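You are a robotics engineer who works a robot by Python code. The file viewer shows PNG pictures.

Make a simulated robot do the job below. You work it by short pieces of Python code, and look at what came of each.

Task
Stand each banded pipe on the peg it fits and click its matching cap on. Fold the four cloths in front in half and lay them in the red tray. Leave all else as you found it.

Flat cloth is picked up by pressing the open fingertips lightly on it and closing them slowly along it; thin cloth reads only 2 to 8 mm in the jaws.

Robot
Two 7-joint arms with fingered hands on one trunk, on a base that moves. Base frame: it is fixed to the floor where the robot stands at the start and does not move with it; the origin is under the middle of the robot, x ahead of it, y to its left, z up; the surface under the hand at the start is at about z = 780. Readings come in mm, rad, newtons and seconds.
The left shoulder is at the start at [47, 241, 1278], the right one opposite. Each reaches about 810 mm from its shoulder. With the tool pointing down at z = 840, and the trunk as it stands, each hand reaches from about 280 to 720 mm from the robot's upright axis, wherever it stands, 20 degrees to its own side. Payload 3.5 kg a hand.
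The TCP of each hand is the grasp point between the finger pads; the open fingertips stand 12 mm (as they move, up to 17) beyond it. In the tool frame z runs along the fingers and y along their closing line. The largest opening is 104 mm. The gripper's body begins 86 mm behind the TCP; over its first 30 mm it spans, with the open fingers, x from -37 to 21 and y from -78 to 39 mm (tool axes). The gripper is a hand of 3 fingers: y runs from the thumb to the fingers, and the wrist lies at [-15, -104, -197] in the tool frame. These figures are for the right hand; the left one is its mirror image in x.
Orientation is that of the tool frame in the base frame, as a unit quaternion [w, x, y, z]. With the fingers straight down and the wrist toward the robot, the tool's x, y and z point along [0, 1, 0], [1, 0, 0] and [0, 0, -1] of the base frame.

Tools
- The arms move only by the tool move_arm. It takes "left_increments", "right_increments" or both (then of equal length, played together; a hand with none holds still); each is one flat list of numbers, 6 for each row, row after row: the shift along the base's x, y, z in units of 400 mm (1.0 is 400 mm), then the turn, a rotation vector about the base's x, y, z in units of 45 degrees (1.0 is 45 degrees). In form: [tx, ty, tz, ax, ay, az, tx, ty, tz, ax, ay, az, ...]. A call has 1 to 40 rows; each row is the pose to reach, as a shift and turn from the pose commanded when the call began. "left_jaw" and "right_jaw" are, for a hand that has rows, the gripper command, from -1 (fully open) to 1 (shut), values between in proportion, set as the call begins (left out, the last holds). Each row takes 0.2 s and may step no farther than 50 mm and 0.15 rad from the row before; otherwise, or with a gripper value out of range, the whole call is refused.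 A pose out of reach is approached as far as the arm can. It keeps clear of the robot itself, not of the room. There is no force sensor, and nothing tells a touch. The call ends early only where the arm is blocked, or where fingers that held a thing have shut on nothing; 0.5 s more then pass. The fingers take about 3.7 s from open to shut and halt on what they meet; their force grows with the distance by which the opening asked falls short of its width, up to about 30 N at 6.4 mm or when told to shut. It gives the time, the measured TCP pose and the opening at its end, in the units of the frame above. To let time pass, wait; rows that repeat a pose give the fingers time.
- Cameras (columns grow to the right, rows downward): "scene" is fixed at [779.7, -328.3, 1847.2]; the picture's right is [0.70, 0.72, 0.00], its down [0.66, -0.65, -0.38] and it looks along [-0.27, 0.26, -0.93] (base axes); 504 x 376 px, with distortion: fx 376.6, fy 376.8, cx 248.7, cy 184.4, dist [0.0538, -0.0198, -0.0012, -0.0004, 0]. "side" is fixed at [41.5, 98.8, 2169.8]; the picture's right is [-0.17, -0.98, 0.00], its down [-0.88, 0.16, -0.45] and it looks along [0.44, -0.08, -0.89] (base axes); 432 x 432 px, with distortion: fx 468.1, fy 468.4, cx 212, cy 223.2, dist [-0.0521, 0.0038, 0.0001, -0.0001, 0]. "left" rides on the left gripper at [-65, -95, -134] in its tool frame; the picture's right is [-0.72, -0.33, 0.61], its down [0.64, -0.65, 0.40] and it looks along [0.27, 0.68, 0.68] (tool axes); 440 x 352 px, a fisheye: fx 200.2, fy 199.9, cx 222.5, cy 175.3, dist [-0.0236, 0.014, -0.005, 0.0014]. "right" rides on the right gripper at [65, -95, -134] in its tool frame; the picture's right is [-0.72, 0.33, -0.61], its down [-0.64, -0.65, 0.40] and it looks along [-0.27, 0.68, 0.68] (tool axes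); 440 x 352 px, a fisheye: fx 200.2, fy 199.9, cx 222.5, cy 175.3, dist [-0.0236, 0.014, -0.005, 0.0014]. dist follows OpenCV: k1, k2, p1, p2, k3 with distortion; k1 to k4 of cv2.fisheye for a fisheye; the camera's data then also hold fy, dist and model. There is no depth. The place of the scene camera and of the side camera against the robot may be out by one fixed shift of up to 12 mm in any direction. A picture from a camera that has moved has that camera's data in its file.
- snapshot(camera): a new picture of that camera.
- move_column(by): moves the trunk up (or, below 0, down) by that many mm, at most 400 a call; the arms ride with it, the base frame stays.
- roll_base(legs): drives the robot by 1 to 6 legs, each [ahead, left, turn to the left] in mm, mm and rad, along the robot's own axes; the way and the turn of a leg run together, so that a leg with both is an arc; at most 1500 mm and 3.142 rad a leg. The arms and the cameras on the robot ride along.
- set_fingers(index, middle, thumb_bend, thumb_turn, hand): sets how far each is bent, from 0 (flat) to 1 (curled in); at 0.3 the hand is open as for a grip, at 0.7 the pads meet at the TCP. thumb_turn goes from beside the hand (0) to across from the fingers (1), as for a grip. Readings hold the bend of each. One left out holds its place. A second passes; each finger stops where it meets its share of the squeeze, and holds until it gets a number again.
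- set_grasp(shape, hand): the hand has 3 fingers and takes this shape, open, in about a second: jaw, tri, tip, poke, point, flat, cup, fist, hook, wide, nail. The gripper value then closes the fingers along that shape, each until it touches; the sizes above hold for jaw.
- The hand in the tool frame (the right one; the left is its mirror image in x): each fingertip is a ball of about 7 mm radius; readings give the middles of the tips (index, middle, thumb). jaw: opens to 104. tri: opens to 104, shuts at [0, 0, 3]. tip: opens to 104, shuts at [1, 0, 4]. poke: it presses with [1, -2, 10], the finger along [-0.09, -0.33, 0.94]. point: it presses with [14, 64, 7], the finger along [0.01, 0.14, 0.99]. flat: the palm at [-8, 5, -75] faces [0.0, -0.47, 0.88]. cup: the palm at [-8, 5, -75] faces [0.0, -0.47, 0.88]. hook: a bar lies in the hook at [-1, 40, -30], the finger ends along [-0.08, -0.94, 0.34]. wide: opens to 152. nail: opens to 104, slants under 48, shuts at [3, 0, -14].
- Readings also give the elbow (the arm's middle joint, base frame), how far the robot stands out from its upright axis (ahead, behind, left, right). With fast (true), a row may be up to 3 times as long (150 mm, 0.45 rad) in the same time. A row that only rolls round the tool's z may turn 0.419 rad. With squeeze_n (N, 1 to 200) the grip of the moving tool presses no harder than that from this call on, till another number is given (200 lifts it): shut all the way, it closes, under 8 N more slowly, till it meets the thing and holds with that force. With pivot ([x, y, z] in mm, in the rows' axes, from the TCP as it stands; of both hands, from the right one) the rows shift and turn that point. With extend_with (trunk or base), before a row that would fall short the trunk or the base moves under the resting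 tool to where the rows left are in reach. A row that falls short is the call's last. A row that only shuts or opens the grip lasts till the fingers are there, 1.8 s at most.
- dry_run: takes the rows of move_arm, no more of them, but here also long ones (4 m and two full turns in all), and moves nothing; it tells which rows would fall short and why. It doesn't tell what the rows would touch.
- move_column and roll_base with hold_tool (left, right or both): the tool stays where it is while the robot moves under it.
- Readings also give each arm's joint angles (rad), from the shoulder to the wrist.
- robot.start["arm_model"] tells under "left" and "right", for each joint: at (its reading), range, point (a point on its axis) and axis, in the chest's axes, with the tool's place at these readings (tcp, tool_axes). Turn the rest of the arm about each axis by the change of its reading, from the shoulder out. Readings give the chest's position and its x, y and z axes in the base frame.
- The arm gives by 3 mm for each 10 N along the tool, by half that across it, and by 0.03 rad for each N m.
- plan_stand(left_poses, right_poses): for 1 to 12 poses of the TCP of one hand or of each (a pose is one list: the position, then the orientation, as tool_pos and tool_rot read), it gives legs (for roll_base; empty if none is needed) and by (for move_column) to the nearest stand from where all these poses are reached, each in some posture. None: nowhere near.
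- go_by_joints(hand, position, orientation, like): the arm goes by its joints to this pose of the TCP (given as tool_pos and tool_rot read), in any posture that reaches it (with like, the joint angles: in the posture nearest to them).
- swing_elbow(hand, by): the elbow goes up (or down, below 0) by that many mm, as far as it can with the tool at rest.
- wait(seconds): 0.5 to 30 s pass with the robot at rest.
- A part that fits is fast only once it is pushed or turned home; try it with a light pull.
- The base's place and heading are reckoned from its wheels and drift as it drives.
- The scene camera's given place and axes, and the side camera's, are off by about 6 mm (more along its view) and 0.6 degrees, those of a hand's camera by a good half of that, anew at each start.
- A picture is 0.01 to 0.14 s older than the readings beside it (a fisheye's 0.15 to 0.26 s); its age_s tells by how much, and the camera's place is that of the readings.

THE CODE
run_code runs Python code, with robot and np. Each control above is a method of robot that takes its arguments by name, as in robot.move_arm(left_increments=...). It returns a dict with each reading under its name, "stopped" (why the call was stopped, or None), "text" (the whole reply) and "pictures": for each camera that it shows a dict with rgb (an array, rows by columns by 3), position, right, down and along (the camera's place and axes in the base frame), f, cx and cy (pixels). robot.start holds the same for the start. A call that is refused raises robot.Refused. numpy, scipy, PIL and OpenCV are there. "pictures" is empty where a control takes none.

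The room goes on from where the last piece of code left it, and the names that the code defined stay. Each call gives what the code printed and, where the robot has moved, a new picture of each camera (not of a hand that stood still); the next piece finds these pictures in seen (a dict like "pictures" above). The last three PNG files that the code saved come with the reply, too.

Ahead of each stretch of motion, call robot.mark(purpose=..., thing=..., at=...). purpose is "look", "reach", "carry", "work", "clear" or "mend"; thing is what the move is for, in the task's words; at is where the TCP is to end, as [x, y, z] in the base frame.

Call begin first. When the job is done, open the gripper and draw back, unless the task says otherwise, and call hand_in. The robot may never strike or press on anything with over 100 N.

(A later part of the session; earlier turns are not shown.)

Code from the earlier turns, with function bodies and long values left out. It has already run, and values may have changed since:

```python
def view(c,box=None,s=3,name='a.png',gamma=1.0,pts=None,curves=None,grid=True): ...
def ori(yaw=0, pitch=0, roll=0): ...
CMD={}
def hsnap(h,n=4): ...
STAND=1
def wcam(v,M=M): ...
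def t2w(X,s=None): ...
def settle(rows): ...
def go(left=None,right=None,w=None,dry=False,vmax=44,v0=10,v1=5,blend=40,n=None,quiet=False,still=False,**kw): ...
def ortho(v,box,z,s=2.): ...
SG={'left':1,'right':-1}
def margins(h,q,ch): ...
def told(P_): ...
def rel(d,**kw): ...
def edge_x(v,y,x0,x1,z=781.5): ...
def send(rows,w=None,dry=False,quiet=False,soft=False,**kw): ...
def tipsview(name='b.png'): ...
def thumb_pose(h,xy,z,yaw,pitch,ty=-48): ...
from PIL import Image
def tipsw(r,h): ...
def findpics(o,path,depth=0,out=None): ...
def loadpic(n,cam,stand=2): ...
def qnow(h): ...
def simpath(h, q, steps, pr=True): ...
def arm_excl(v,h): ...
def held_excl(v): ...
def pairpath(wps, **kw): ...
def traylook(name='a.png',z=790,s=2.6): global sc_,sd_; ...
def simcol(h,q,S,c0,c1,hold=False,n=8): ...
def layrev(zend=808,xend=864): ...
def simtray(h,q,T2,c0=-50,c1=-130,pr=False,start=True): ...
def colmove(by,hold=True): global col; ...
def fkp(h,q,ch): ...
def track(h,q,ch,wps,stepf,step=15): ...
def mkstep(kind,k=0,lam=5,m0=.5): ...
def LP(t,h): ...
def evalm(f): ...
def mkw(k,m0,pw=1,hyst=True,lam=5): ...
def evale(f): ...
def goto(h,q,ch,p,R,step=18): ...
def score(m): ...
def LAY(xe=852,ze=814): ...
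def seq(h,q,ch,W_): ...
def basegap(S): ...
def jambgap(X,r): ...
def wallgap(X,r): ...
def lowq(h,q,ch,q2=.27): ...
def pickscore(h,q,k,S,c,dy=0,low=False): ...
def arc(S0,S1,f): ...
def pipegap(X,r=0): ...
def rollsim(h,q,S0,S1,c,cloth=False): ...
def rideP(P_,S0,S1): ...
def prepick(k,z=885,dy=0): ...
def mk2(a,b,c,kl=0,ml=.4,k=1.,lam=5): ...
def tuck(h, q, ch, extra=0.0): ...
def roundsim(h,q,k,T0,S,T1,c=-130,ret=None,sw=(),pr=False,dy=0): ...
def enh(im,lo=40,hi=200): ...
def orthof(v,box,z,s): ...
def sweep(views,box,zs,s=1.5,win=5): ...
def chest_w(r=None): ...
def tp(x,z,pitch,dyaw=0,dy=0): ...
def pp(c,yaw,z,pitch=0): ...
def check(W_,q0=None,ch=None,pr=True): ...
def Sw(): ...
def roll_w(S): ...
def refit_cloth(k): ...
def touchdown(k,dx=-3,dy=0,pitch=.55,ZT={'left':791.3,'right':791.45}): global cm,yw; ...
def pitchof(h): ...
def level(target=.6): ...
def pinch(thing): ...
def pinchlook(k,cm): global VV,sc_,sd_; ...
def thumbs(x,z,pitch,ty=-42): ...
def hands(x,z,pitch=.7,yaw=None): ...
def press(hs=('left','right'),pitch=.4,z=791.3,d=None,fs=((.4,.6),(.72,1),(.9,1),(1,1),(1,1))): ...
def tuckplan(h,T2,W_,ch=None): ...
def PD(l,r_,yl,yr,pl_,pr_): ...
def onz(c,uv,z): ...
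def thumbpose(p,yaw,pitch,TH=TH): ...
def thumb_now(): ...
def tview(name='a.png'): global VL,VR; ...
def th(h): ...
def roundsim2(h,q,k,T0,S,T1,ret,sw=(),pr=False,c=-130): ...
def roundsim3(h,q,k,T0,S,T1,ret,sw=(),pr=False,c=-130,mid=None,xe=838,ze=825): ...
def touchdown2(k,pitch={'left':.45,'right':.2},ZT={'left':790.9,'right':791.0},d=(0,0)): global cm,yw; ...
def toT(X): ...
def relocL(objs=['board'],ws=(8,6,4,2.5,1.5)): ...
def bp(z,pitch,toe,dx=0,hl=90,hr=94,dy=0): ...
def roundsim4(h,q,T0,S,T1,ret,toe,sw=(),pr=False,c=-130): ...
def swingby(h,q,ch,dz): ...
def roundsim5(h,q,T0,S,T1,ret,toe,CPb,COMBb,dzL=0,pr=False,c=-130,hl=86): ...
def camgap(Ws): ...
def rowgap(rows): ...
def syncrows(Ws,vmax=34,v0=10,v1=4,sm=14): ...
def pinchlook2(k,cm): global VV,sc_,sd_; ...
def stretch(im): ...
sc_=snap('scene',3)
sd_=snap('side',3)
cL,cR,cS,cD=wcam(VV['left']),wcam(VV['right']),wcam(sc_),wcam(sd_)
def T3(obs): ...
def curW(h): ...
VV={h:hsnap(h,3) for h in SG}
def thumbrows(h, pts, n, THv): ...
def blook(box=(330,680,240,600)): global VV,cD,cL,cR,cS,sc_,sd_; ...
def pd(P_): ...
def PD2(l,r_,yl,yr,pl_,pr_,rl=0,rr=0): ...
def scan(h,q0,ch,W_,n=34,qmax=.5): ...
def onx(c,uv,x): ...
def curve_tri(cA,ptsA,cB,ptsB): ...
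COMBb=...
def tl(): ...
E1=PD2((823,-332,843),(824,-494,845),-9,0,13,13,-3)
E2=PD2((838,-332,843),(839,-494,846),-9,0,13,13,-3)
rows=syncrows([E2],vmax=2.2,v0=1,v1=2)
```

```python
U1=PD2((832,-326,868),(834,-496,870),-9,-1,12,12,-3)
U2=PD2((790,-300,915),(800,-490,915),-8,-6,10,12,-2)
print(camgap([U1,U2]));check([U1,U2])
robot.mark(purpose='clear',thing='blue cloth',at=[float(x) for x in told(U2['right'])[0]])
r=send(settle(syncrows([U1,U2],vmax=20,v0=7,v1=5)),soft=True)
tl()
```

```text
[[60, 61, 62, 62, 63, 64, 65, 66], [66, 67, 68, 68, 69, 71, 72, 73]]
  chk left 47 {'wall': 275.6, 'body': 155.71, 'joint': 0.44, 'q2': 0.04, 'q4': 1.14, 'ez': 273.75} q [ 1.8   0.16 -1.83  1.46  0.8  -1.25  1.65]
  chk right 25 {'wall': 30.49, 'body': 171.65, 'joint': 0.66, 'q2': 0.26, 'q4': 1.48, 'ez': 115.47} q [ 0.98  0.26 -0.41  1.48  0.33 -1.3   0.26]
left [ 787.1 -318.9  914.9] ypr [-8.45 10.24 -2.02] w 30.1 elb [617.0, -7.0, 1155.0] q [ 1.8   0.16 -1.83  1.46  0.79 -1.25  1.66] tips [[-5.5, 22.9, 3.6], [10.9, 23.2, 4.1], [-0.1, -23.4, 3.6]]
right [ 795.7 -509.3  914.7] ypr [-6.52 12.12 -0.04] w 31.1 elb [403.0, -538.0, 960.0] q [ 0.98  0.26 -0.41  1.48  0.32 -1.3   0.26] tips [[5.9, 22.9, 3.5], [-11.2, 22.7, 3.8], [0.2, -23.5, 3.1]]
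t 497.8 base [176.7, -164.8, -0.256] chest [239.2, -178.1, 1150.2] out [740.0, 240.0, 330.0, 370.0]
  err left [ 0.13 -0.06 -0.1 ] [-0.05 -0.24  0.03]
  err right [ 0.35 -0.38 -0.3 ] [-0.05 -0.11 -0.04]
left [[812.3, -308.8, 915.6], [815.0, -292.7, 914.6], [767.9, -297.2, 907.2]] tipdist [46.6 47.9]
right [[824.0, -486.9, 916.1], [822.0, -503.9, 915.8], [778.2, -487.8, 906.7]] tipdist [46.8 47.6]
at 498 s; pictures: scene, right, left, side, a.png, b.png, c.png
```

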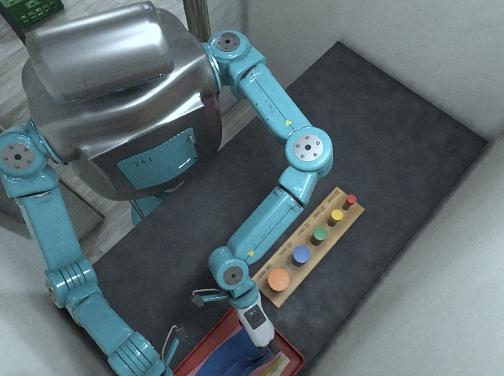

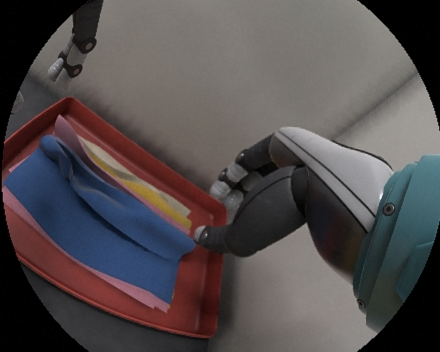

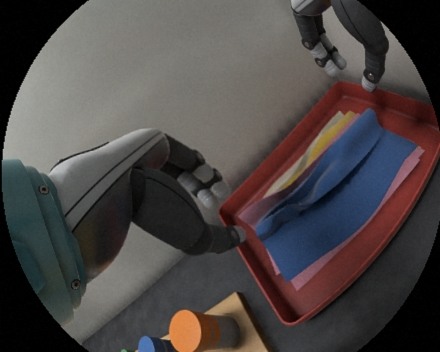

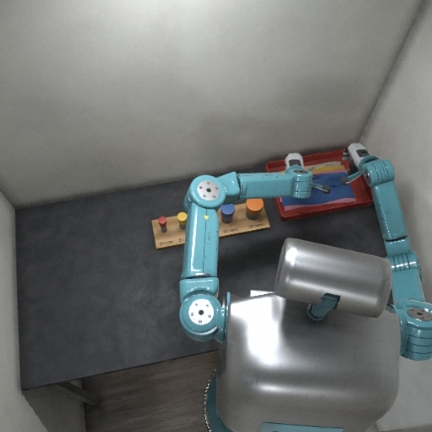

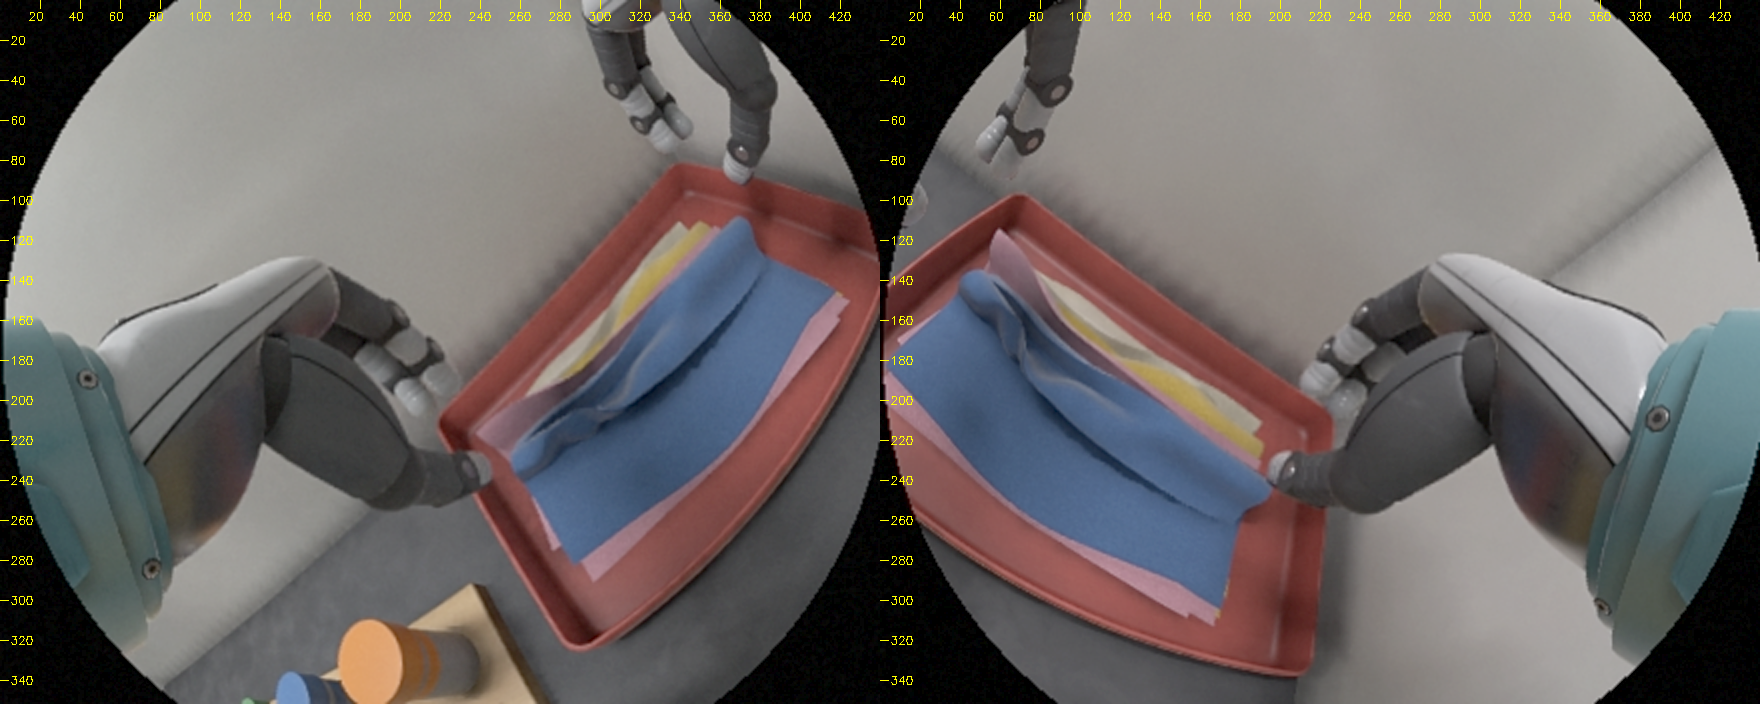

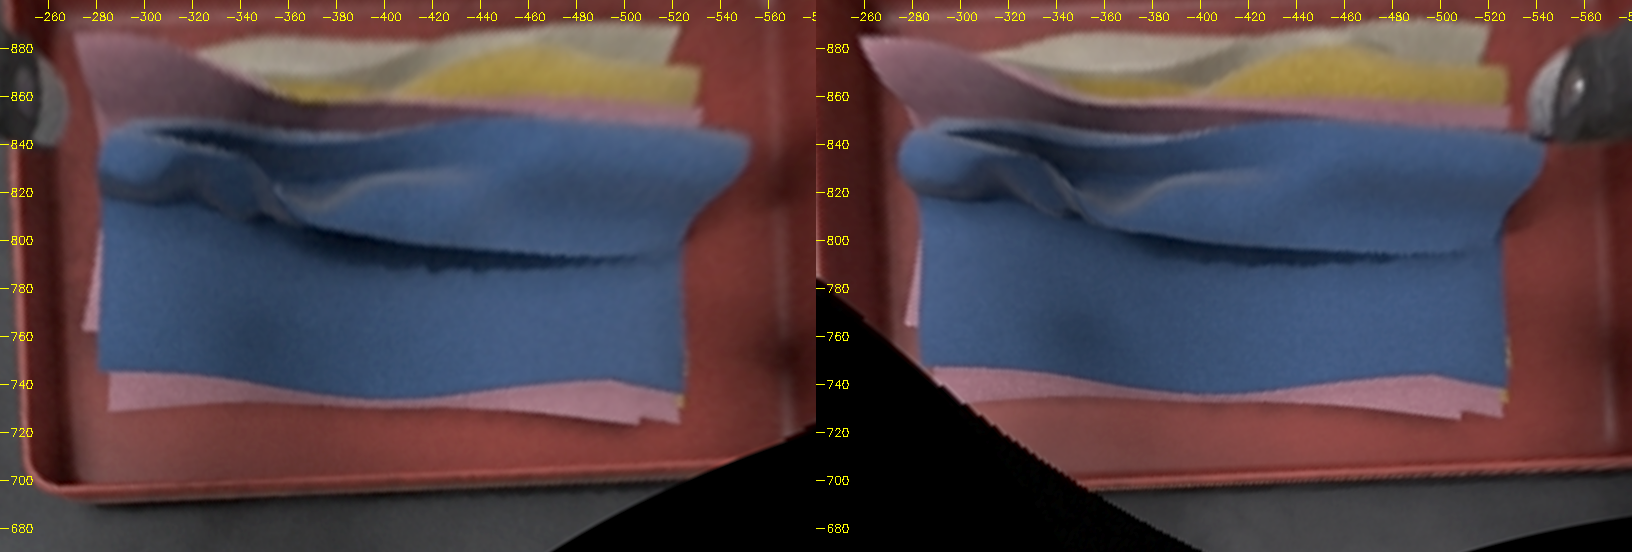

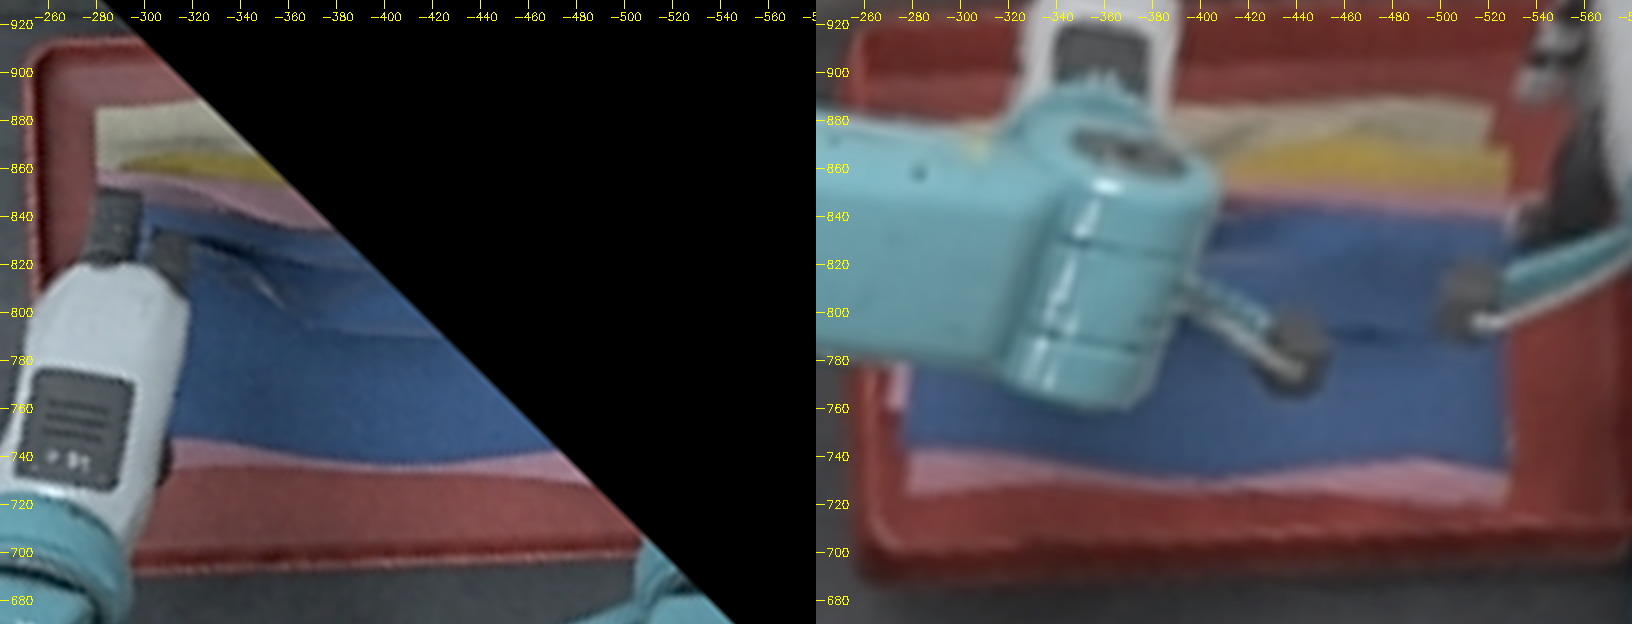

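```python
VV={h:hsnap(h,8) for h in SG}
for h in SG: VV[h].update(cam=h,stand=STAND)
cL,cR=wcam(VV['left']),wcam(VV['right']);print(cL['position'].round(),cR['position'].round())
def enhv(v,box,s,lo=20,hi=150):
    im=np.clip((v['f32']-lo)/(hi-lo),0,1)**.9*255
    return view(im.astype(np.uint8),box,s,None,1.)
Image.fromarray(enhv(VV['left'],(230,95,435,300),6)).save('a.png')
Image.fromarray(enhv(VV['right'],(0,110,205,320),6)).save('b.png')
```

```text
[ 665. -345. 1031.] [ 689. -416. 1027.]
at 498 s; pictures: a.png, b.png
```

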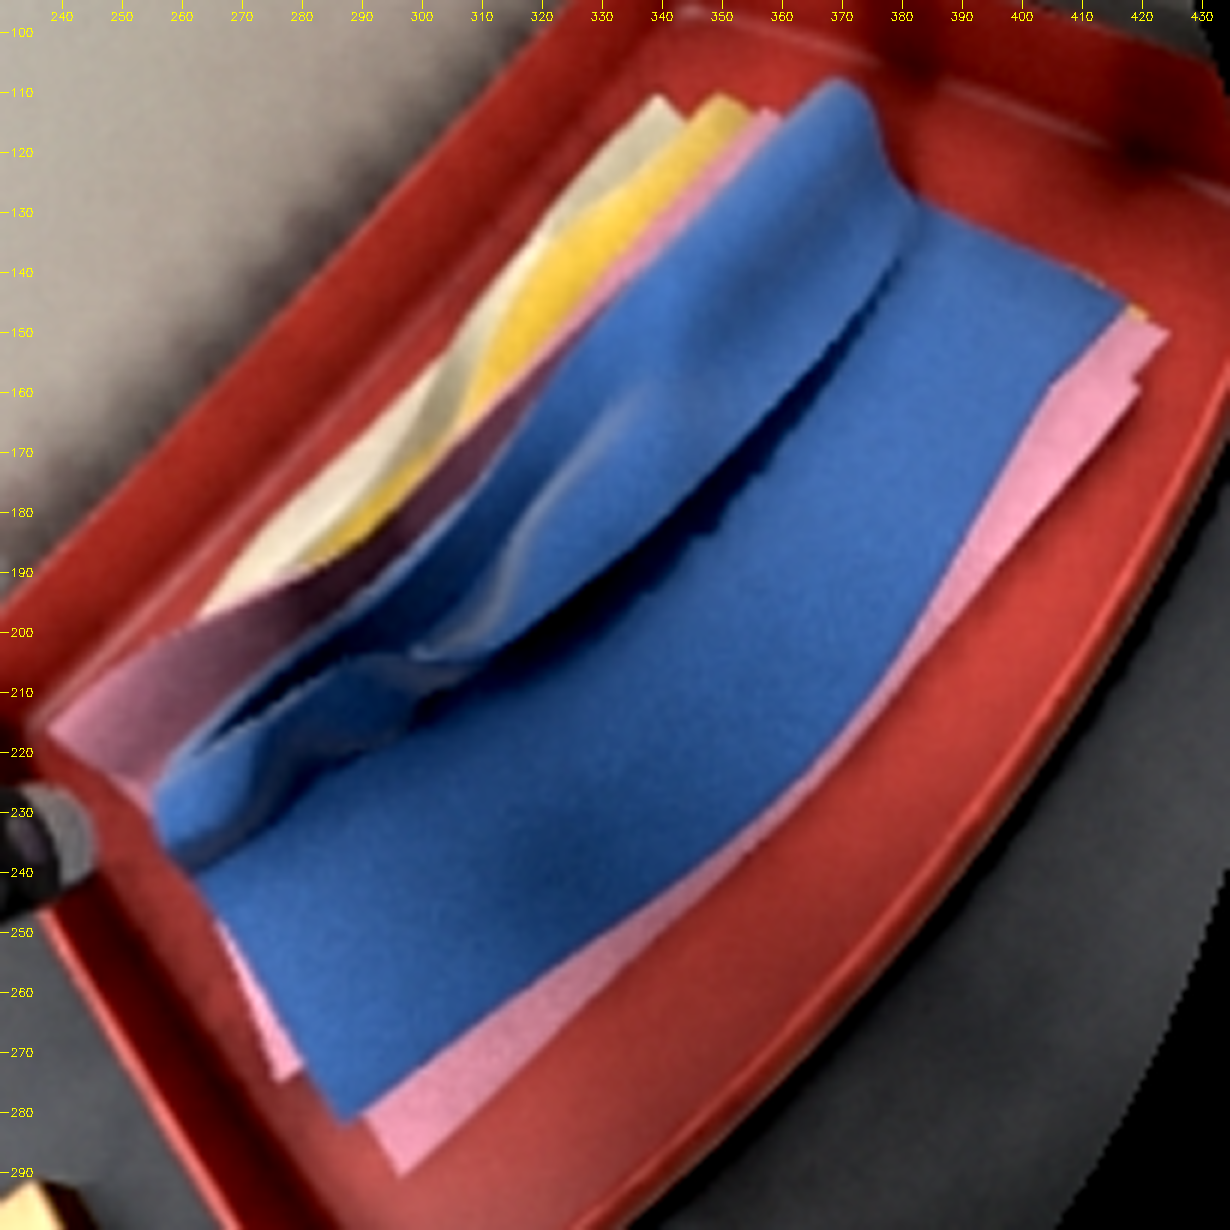

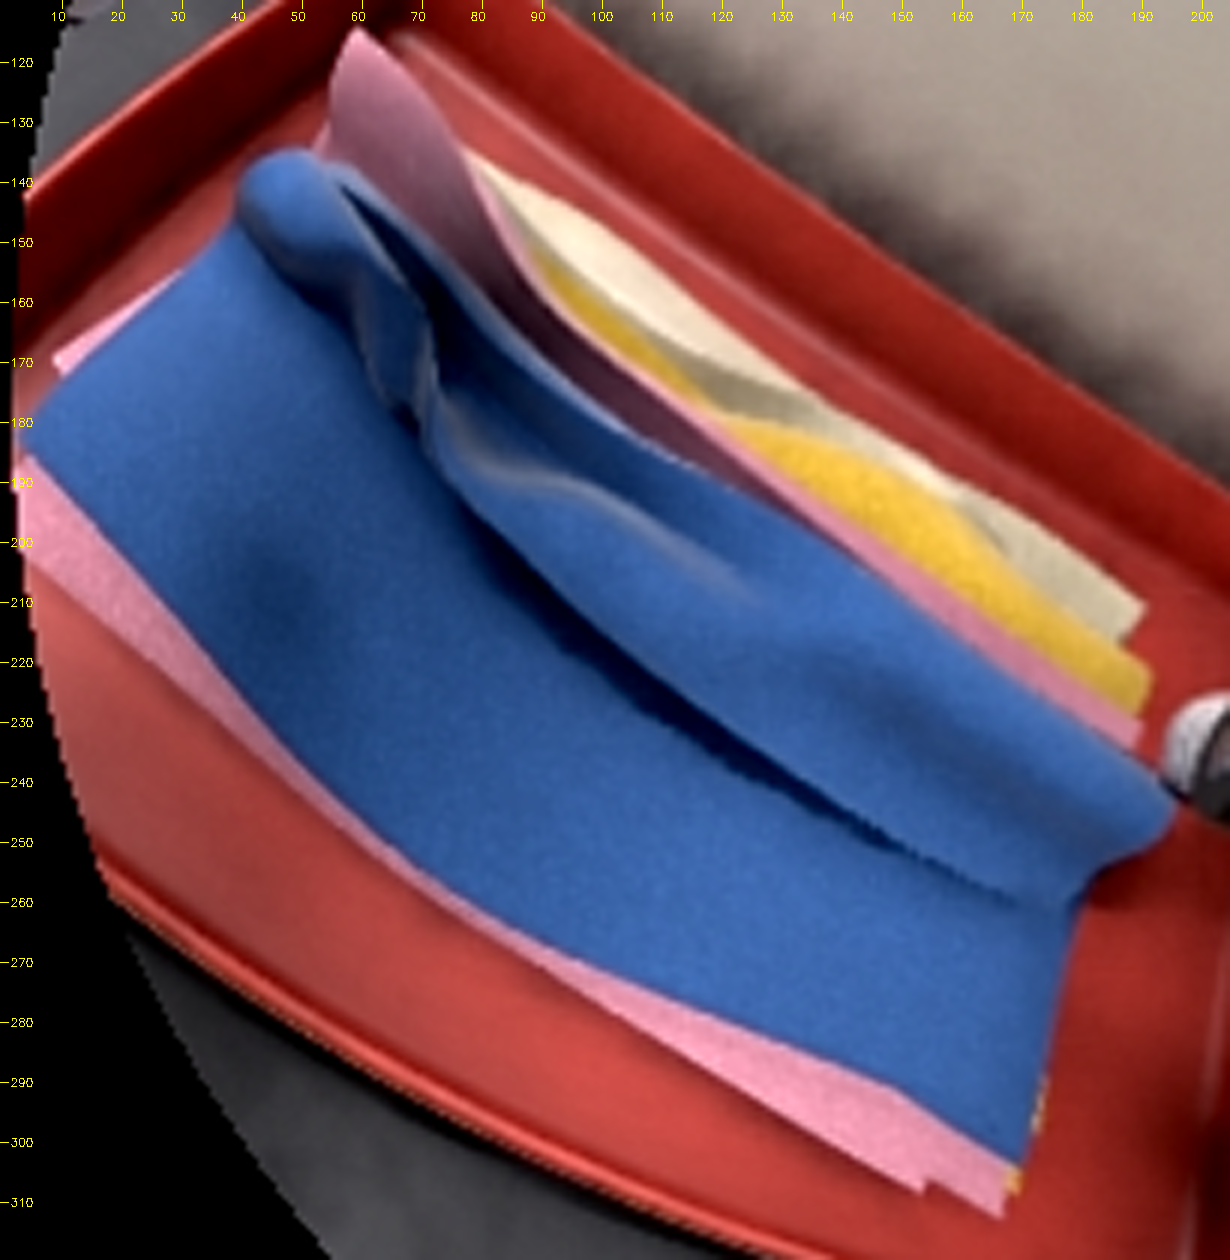

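```python
print('cornerL',T3([(cL,(287.5,281.5)),(cR,(3.5,182))]));print('cornerR',T3([(cL,(417.3,145.5)),(cR,(169.7,303.5))]))
print('kinkR',T3([(cL,(383,128)),(cR,(180,259.5))]));print('peakR',T3([(cL,(370,107.5)),(cR,(196,243))]))
print('pinkL',T3([(cL,(237.5,217)),(cR,(59.5,114))]));print('pinkR',T3([(cL,(357.5,112.5)),(cR,(190,231))]));print('yelR',T3([(cL,(350,110)),(cR,(191.5,222))]));print('crR',T3([(cL,(339.5,110)),(cR,(190.5,210.5))]))
print('knot',T3([(cL,(298.5,204)),(cR,(71,170))]));print('endL',T3([(cL,(254.5,229)),(cR,(44,137))]))
def THw(w): return np.array([0,-(8+.5*w),3.4])
def spreadpose(p,yaw,w,dz,roll=0):
    pt=np.degrees(np.arcsin(dz/(15.3+w)));R=ori(yaw,pt,roll);return (np.array(p,float)-R.apply(THw(w)),R)
Lc=curW('left')
W=[{'left':Lc,'right':P_} for P_ in (spreadpose((775,-455,835),-2,31,13),spreadpose((775,-455,801),-2,31,13),spreadpose((775,-455,801),-2,90,13))]
check(W);print(camgap(W))
```

```text
cornerL (array([ 751.4, -278.1,  787.1]), [[-0.8, -0.6], [-0.4, 1.0]])
cornerR (array([ 741.7, -534.9,  785. ]), [[-0.5, -0.2], [0.0, 0.6]])
kinkR (array([ 804. , -529.3,  793.1]), [[-1.4, -0.7], [-0.4, 1.7]])
peakR (array([ 820.5, -528.3,  827.7]), [[-0.8, -0.4], [-0.3, 1.0]])
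pinkL (array([ 859.7, -278.6,  827.5]), [[-0.6, -0.5], [-0.4, 0.8]])
pinkR (array([ 845.4, -523.6,  811.3]), [[-0.3, -0.2], [-0.1, 0.4]])
yelR (array([ 858.3, -520.5,  814.5]), [[-0.4, -0.2], [-0.2, 0.5]])
crR (array([ 878.5, -515.1,  811.7]), [[-0.4, -0.2], [-0.2, 0.5]])
knot (array([ 803.6, -352.6,  830.7]), [[-1.6, -1.1], [-0.9, 2.0]])
endL (array([ 821.2, -290.6,  824.8]), [[1.1, 0.7], [0.5, -1.4]])
  chk left 77 {'wall': 296.42, 'body': 166.71, 'joint': 0.56, 'q2': 0.16, 'q4': 1.46, 'ez': 310.28} q [ 1.8   0.16 -1.83  1.46  0.8  -1.25  1.65]
  chk right 32 {'wall': 37.21, 'body': 162.19, 'joint': 0.65, 'q2': 0.25, 'q4': 1.5, 'ez': 98.67} q [ 1.    0.16 -0.52  1.1   0.35 -1.03  0.2 ]
[[73, 70, 70, 72, 76, 81, 88, 96], [96, 100, 105, 109, 114, 118, 123, 127], [127, 125, 123, 122, 121, 121, 121, 122]]
at 498 s; pictures: none, as the robot has not moved
```

```python
PT=np.array([772,-458,798.5])
Pa=spreadpose(PT+[0,0,36],-2,31,14);Pb=spreadpose(PT,-2,31,14)
robot.mark(purpose='mend',thing='blue cloth',at=[float(x) for x in told(Pb)[0]])
r=go(right=[told(Pa),told(Pb)],vmax=18,v0=8,v1=2,blend=10,still=True,soft=True)
def tl2():
    blook()
    Image.fromarray(np.hstack([enhv(VV['left'],(230,95,435,300),4)[:820],enhv(VV['right'],(30,95,270,300),4)[:820]])).save('a.png')
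    Image.fromarray(np.hstack([ortho(v,(700,920,-570,-250),800,2.6) for v in (VV['left'],VV['right'])])).save('b.png')
tl2()
```

```text
right [ 789.1 -477.4  808.5] ypr [-2.57 17.82  0.16] w 31.1 elb [356.0, -518.0, 910.0] q [ 0.74  0.24 -0.45  1.44  0.23 -0.92  0.25] tips [[5.9, 22.9, 3.5], [-11.2, 22.7, 3.8], [0.2, -23.5, 3.1]]
t 499.8 base [176.7, -164.8, -0.256] chest [239.2, -178.1, 1150.2] out [720.0, 240.0, 330.0, 370.0]
  err right [ 0.13  0.21 -0.35] [ 0.14 -0.22 -0.03]
left [[812.2, -308.8, 915.6], [814.9, -292.7, 914.6], [767.8, -297.2, 907.2]] tipdist [46.6 47.9]
right [[816.6, -453.5, 812.2], [815.8, -470.5, 811.8], [772.1, -457.5, 798.4]] tipdist [46.8 47.6]
at 500 s; pictures: scene, right, side, a.png, b.png
```

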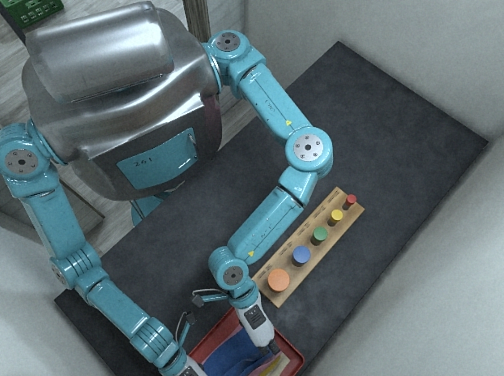

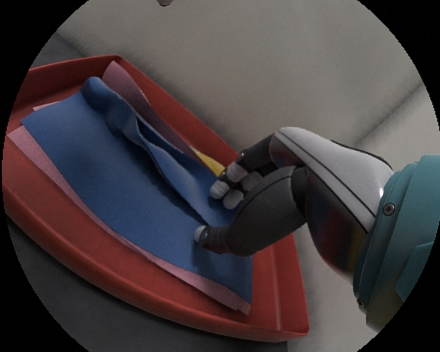

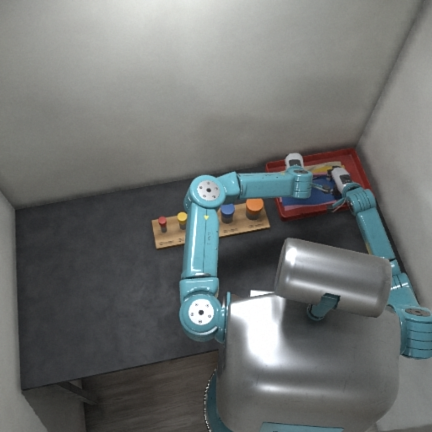

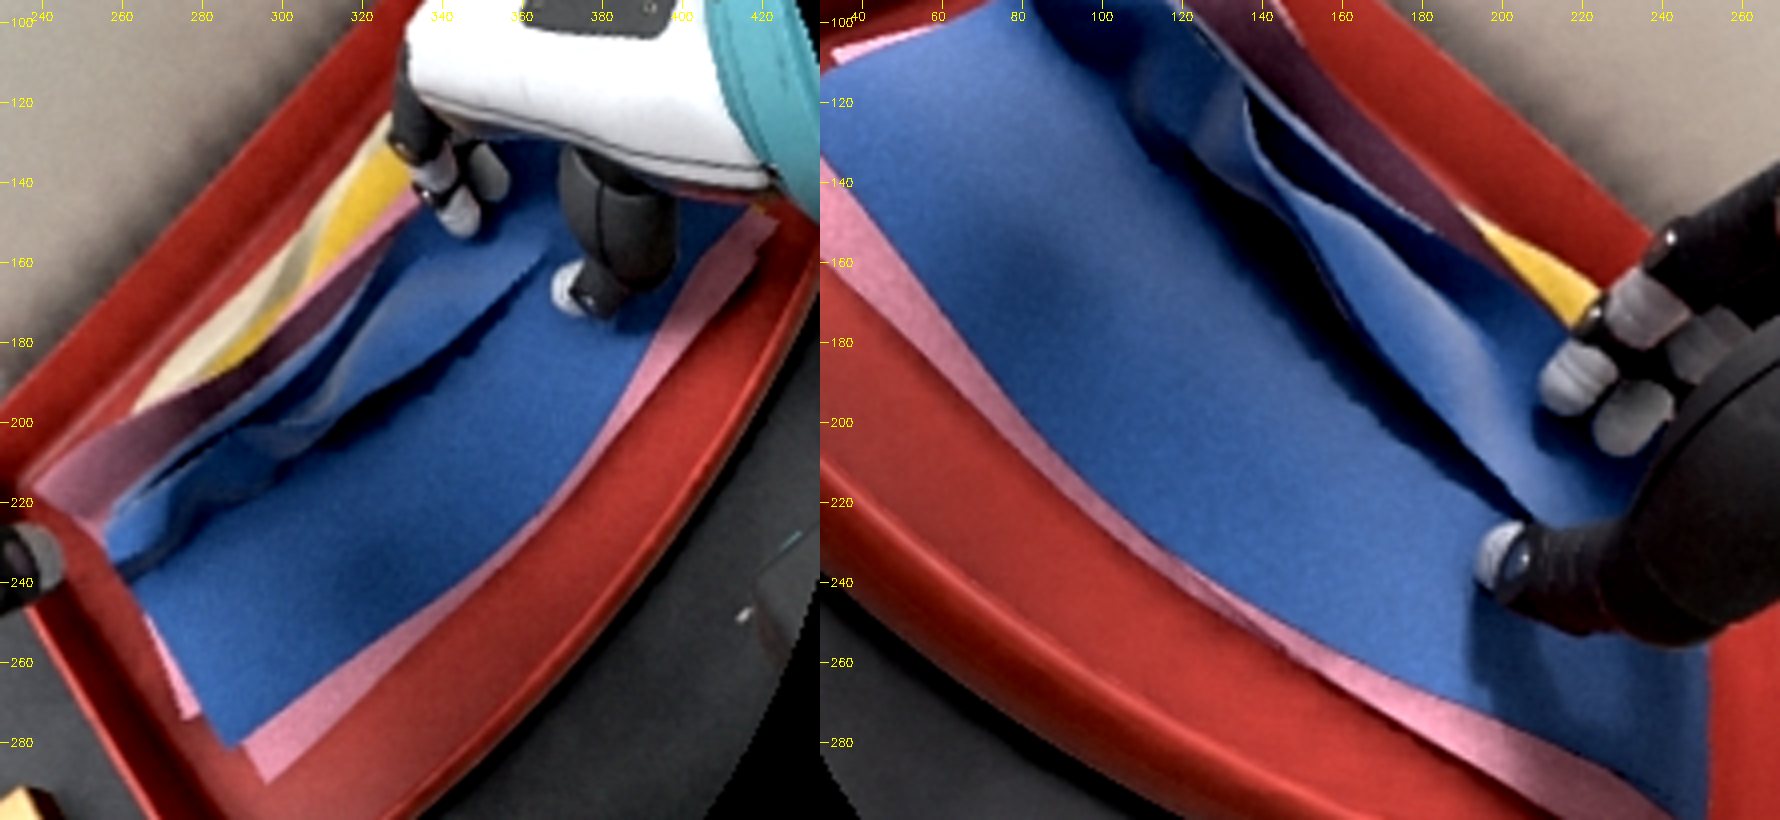

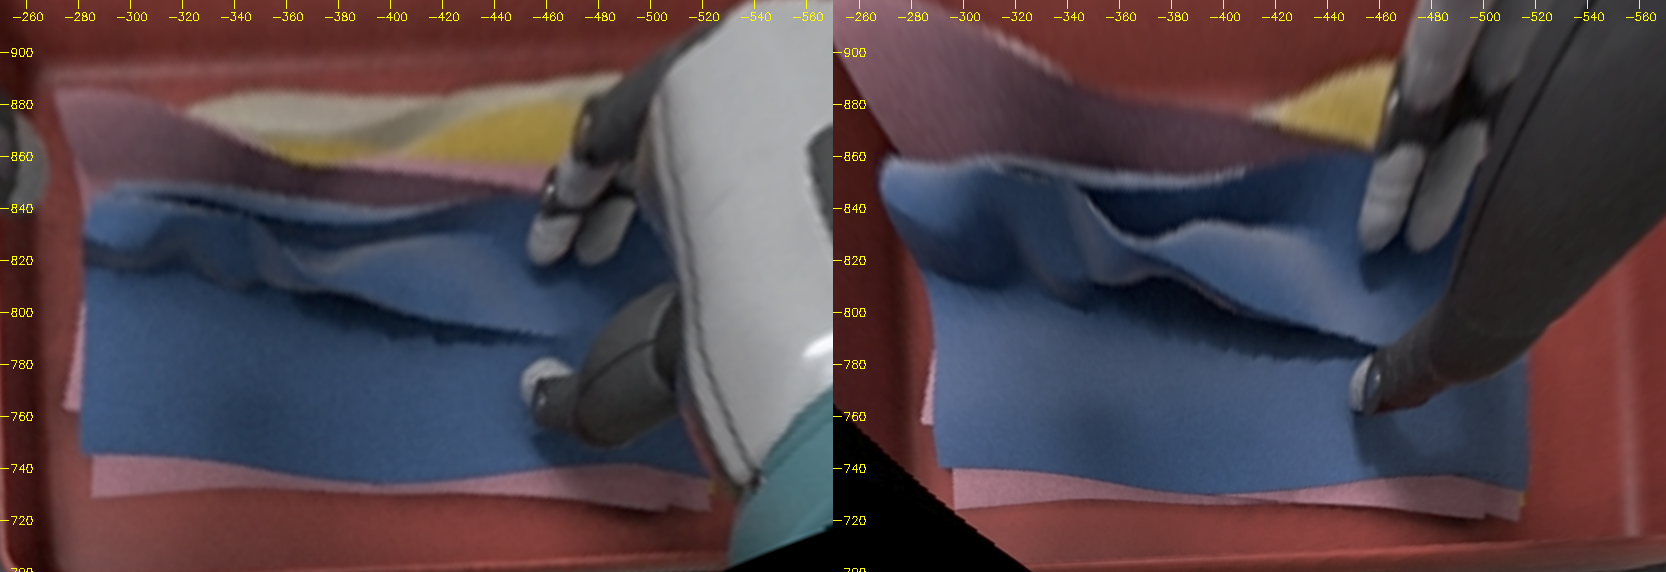

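```python
PT=np.array([772,-458,794.3])
r=go(right=[told(spreadpose(PT,-2,31,14))],n=3,still=True,soft=True)
print(th('right').round(1),t2w(tipsw(r,'right')[3]).round(1).tolist())
```

```text
right [ 788.9 -477.4  806.8] ypr [-2.57 17.82  0.16] w 32.6 elb [356.0, -518.0, 910.0] q [ 0.74  0.24 -0.45  1.44  0.23 -0.92  0.25] tips [[5.9, 22.9, 3.5], [-11.2, 22.7, 3.8], [1.0, -23.2, 2.3]]
t 500.8 base [176.7, -164.8, -0.256] chest [238.7, -178.0, 1150.2] out [720.0, 240.0, 330.0, 370.0]
  err right [-0.07  0.21  2.15] [ 0.14 -0.22 -0.03]
[ 772.  -456.8  797.5] [[816.4, -453.5, 810.5], [815.6, -470.5, 810.1], [772.0, -456.8, 797.5]]
at 501 s; pictures: scene, side
```

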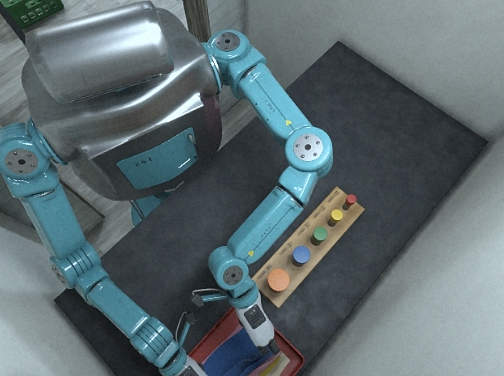

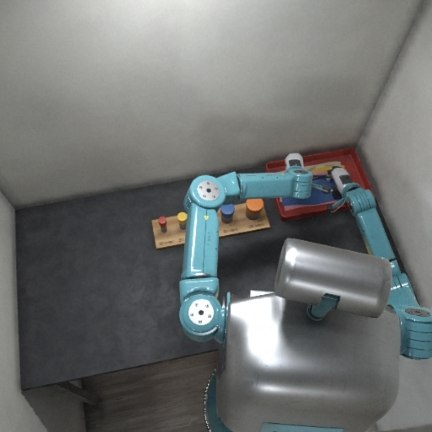

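```python
def spread(h,PT,yaw,w0,w1,dz0,dz1,roll=0,rate=5.6):
    n=max(2,int(round((w1-w0)/rate)));rows=[]
    for i in range(1,n+1):
        f=i/n;p,R=told(spreadpose(PT,yaw,w0+(w1-w0)*f,dz0+(dz1-dz0)*min(1,2.5*f),roll));rows.append(np.r_[p-CMD[h][0],(R*CMD[h][1].inv()).as_rotvec()])
    robot.mark(purpose='mend',thing='blue cloth',at=[float(x) for x in p])
    r=send({h:np.array(rows)},{h:w1},soft=True);print(t2w(tipsw(r,h)[3]).round(1).tolist());return r
PT=np.array([772,-458,796.0])
r=spread('right',PT,-2,31,60,14,10);tl2()
```

```text
right [ 804.  -478.6  804.7] ypr [-2.61  7.38  0.09] w 50.8 elb [400.0, -523.0, 947.0] q [ 0.94  0.22 -0.56  1.22  0.36 -1.04  0.25] tips [[6.3, 30.5, 3.8], [-11.3, 31.8, 4.4], [-0.1, -34.8, 2.6]]
t 502.3 base [176.7, -164.8, -0.256] chest [239.2, -178.2, 1149.3] out [750.0, 240.0, 330.0, 360.0]
  err right [-0.8  -0.3   0.28] [ 0.1   0.24 -0.11]
[[839.3, -454.4, 804.9], [840.1, -472.1, 804.4], [774.2, -458.4, 797.6]]
left [[812.0, -308.9, 915.6], [814.7, -292.8, 914.6], [767.6, -297.3, 907.2]] tipdist [46.6 47.9]
right [[839.3, -454.4, 804.9], [840.1, -472.1, 804.4], [774.2, -458.4, 797.6]] tipdist [65.6 67.6]
at 503 s; pictures: scene, right, side, a.png, b.png
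```

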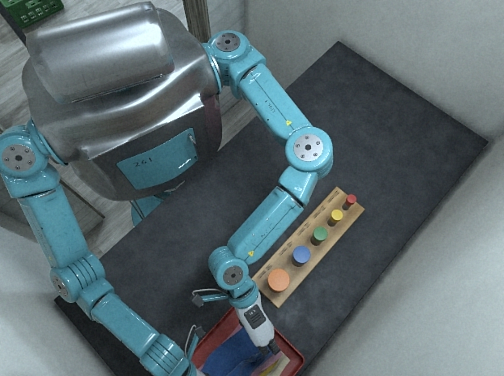

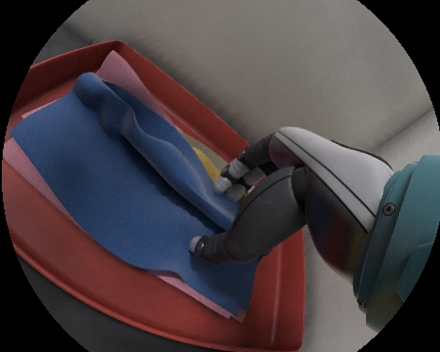

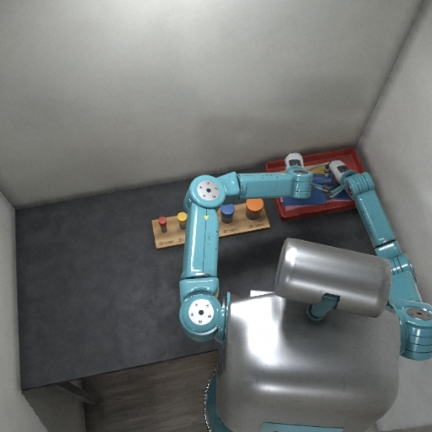

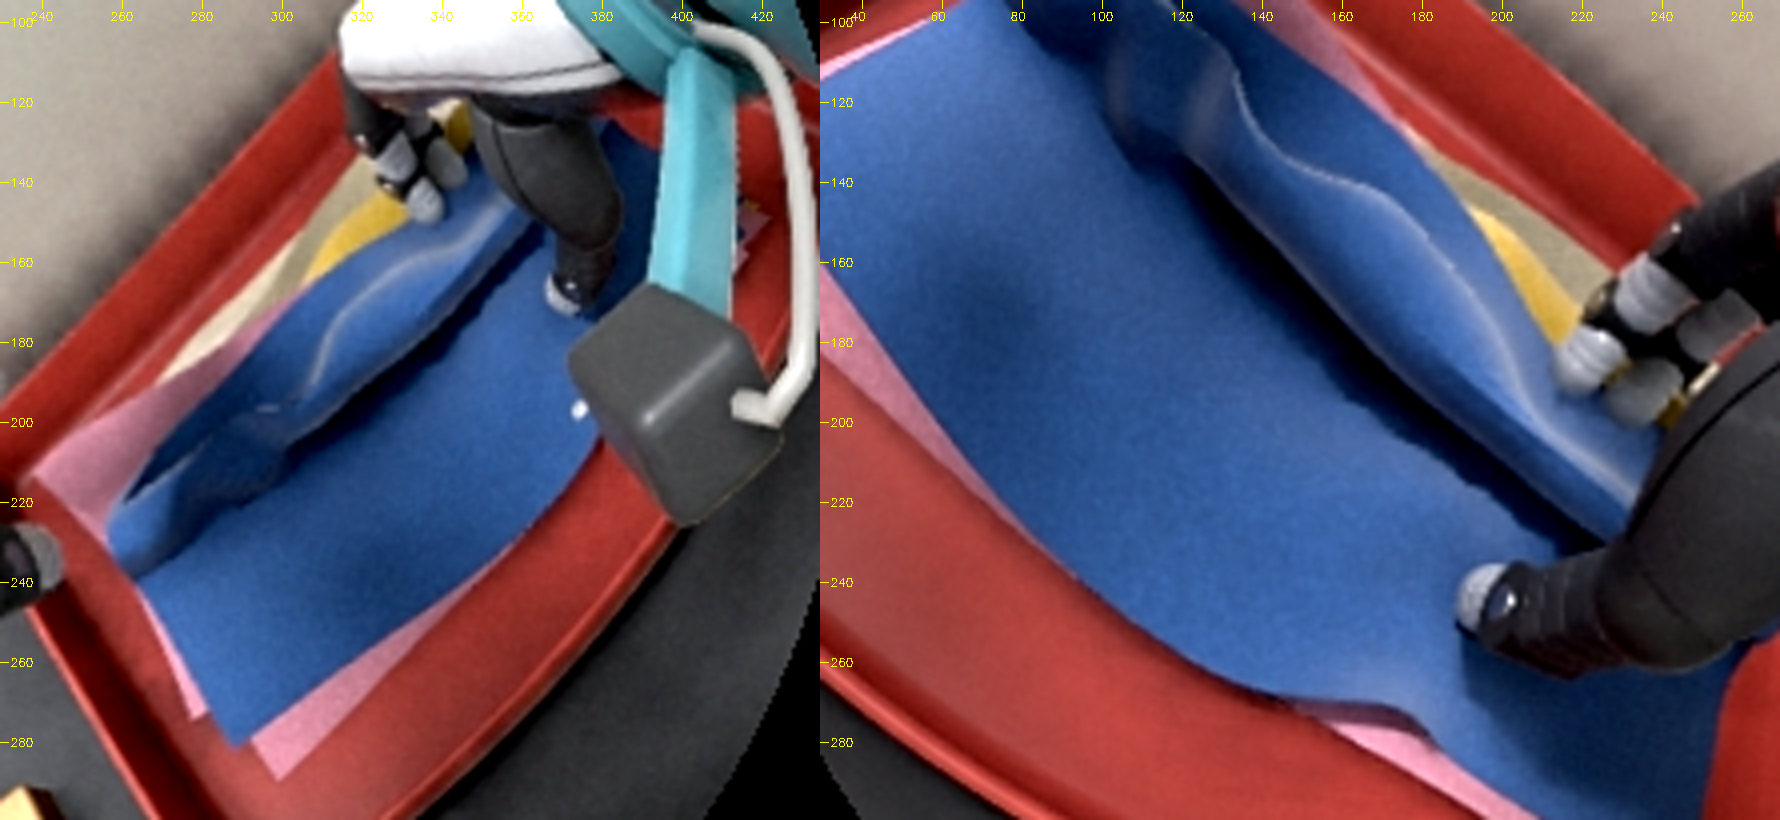

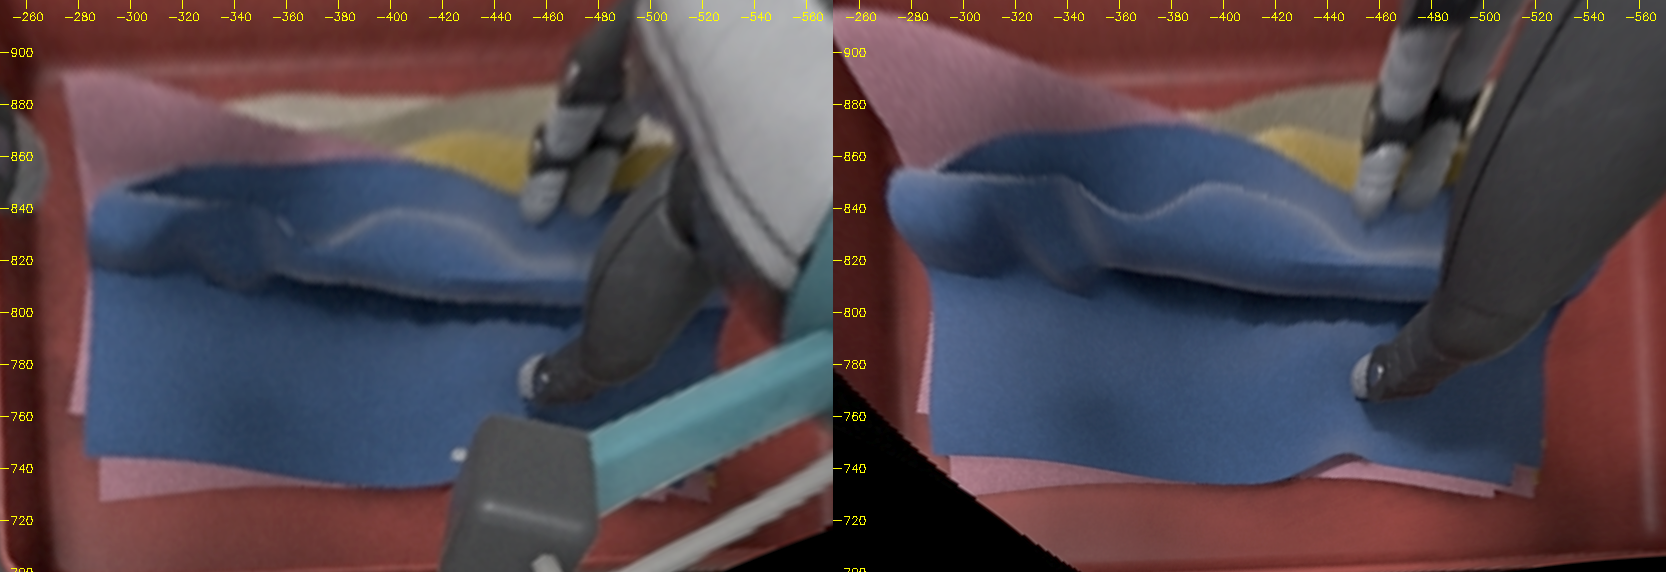

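```python
rr=robot.snapshot(camera='right');print(rr['text'][:1500])
```

```text
taken
at 503 s; pictures: none, as the robot has not moved
```

```python
r=spread('right',PT,-2,56,86,10,11,rate=4.3);tl2()
```

```text
right [ 817.8 -479.4  805.2] ypr [-2.52  6.57  0.06] w 84.8 elb [414.0, -516.0, 959.0] q [ 1.    0.19 -0.56  1.12  0.38 -1.02  0.22] tips [[6.2, 50.7, 4.1], [-10.9, 49.5, 3.0], [-0.3, -51.3, 4.3]]
t 504.4 base [176.7, -164.8, -0.256] chest [239.4, -178.3, 1149.4] out [770.0, 240.0, 330.0, 350.0]
  err right [-0.1  -0.53  0.28] [ 0.05 -0.34 -0.03]
[[873.2, -455.9, 806.9], [871.3, -472.9, 807.9], [771.8, -458.8, 795.1]]
left [[812.1, -308.9, 915.6], [814.8, -292.8, 914.6], [767.7, -297.3, 907.2]] tipdist [46.6 47.9]
right [[873.2, -455.9, 806.9], [871.3, -472.9, 807.9], [771.8, -458.8, 795.1]] tipdist [102.2 101.4]
at 505 s; pictures: scene, right, side, a.png, b.png
```

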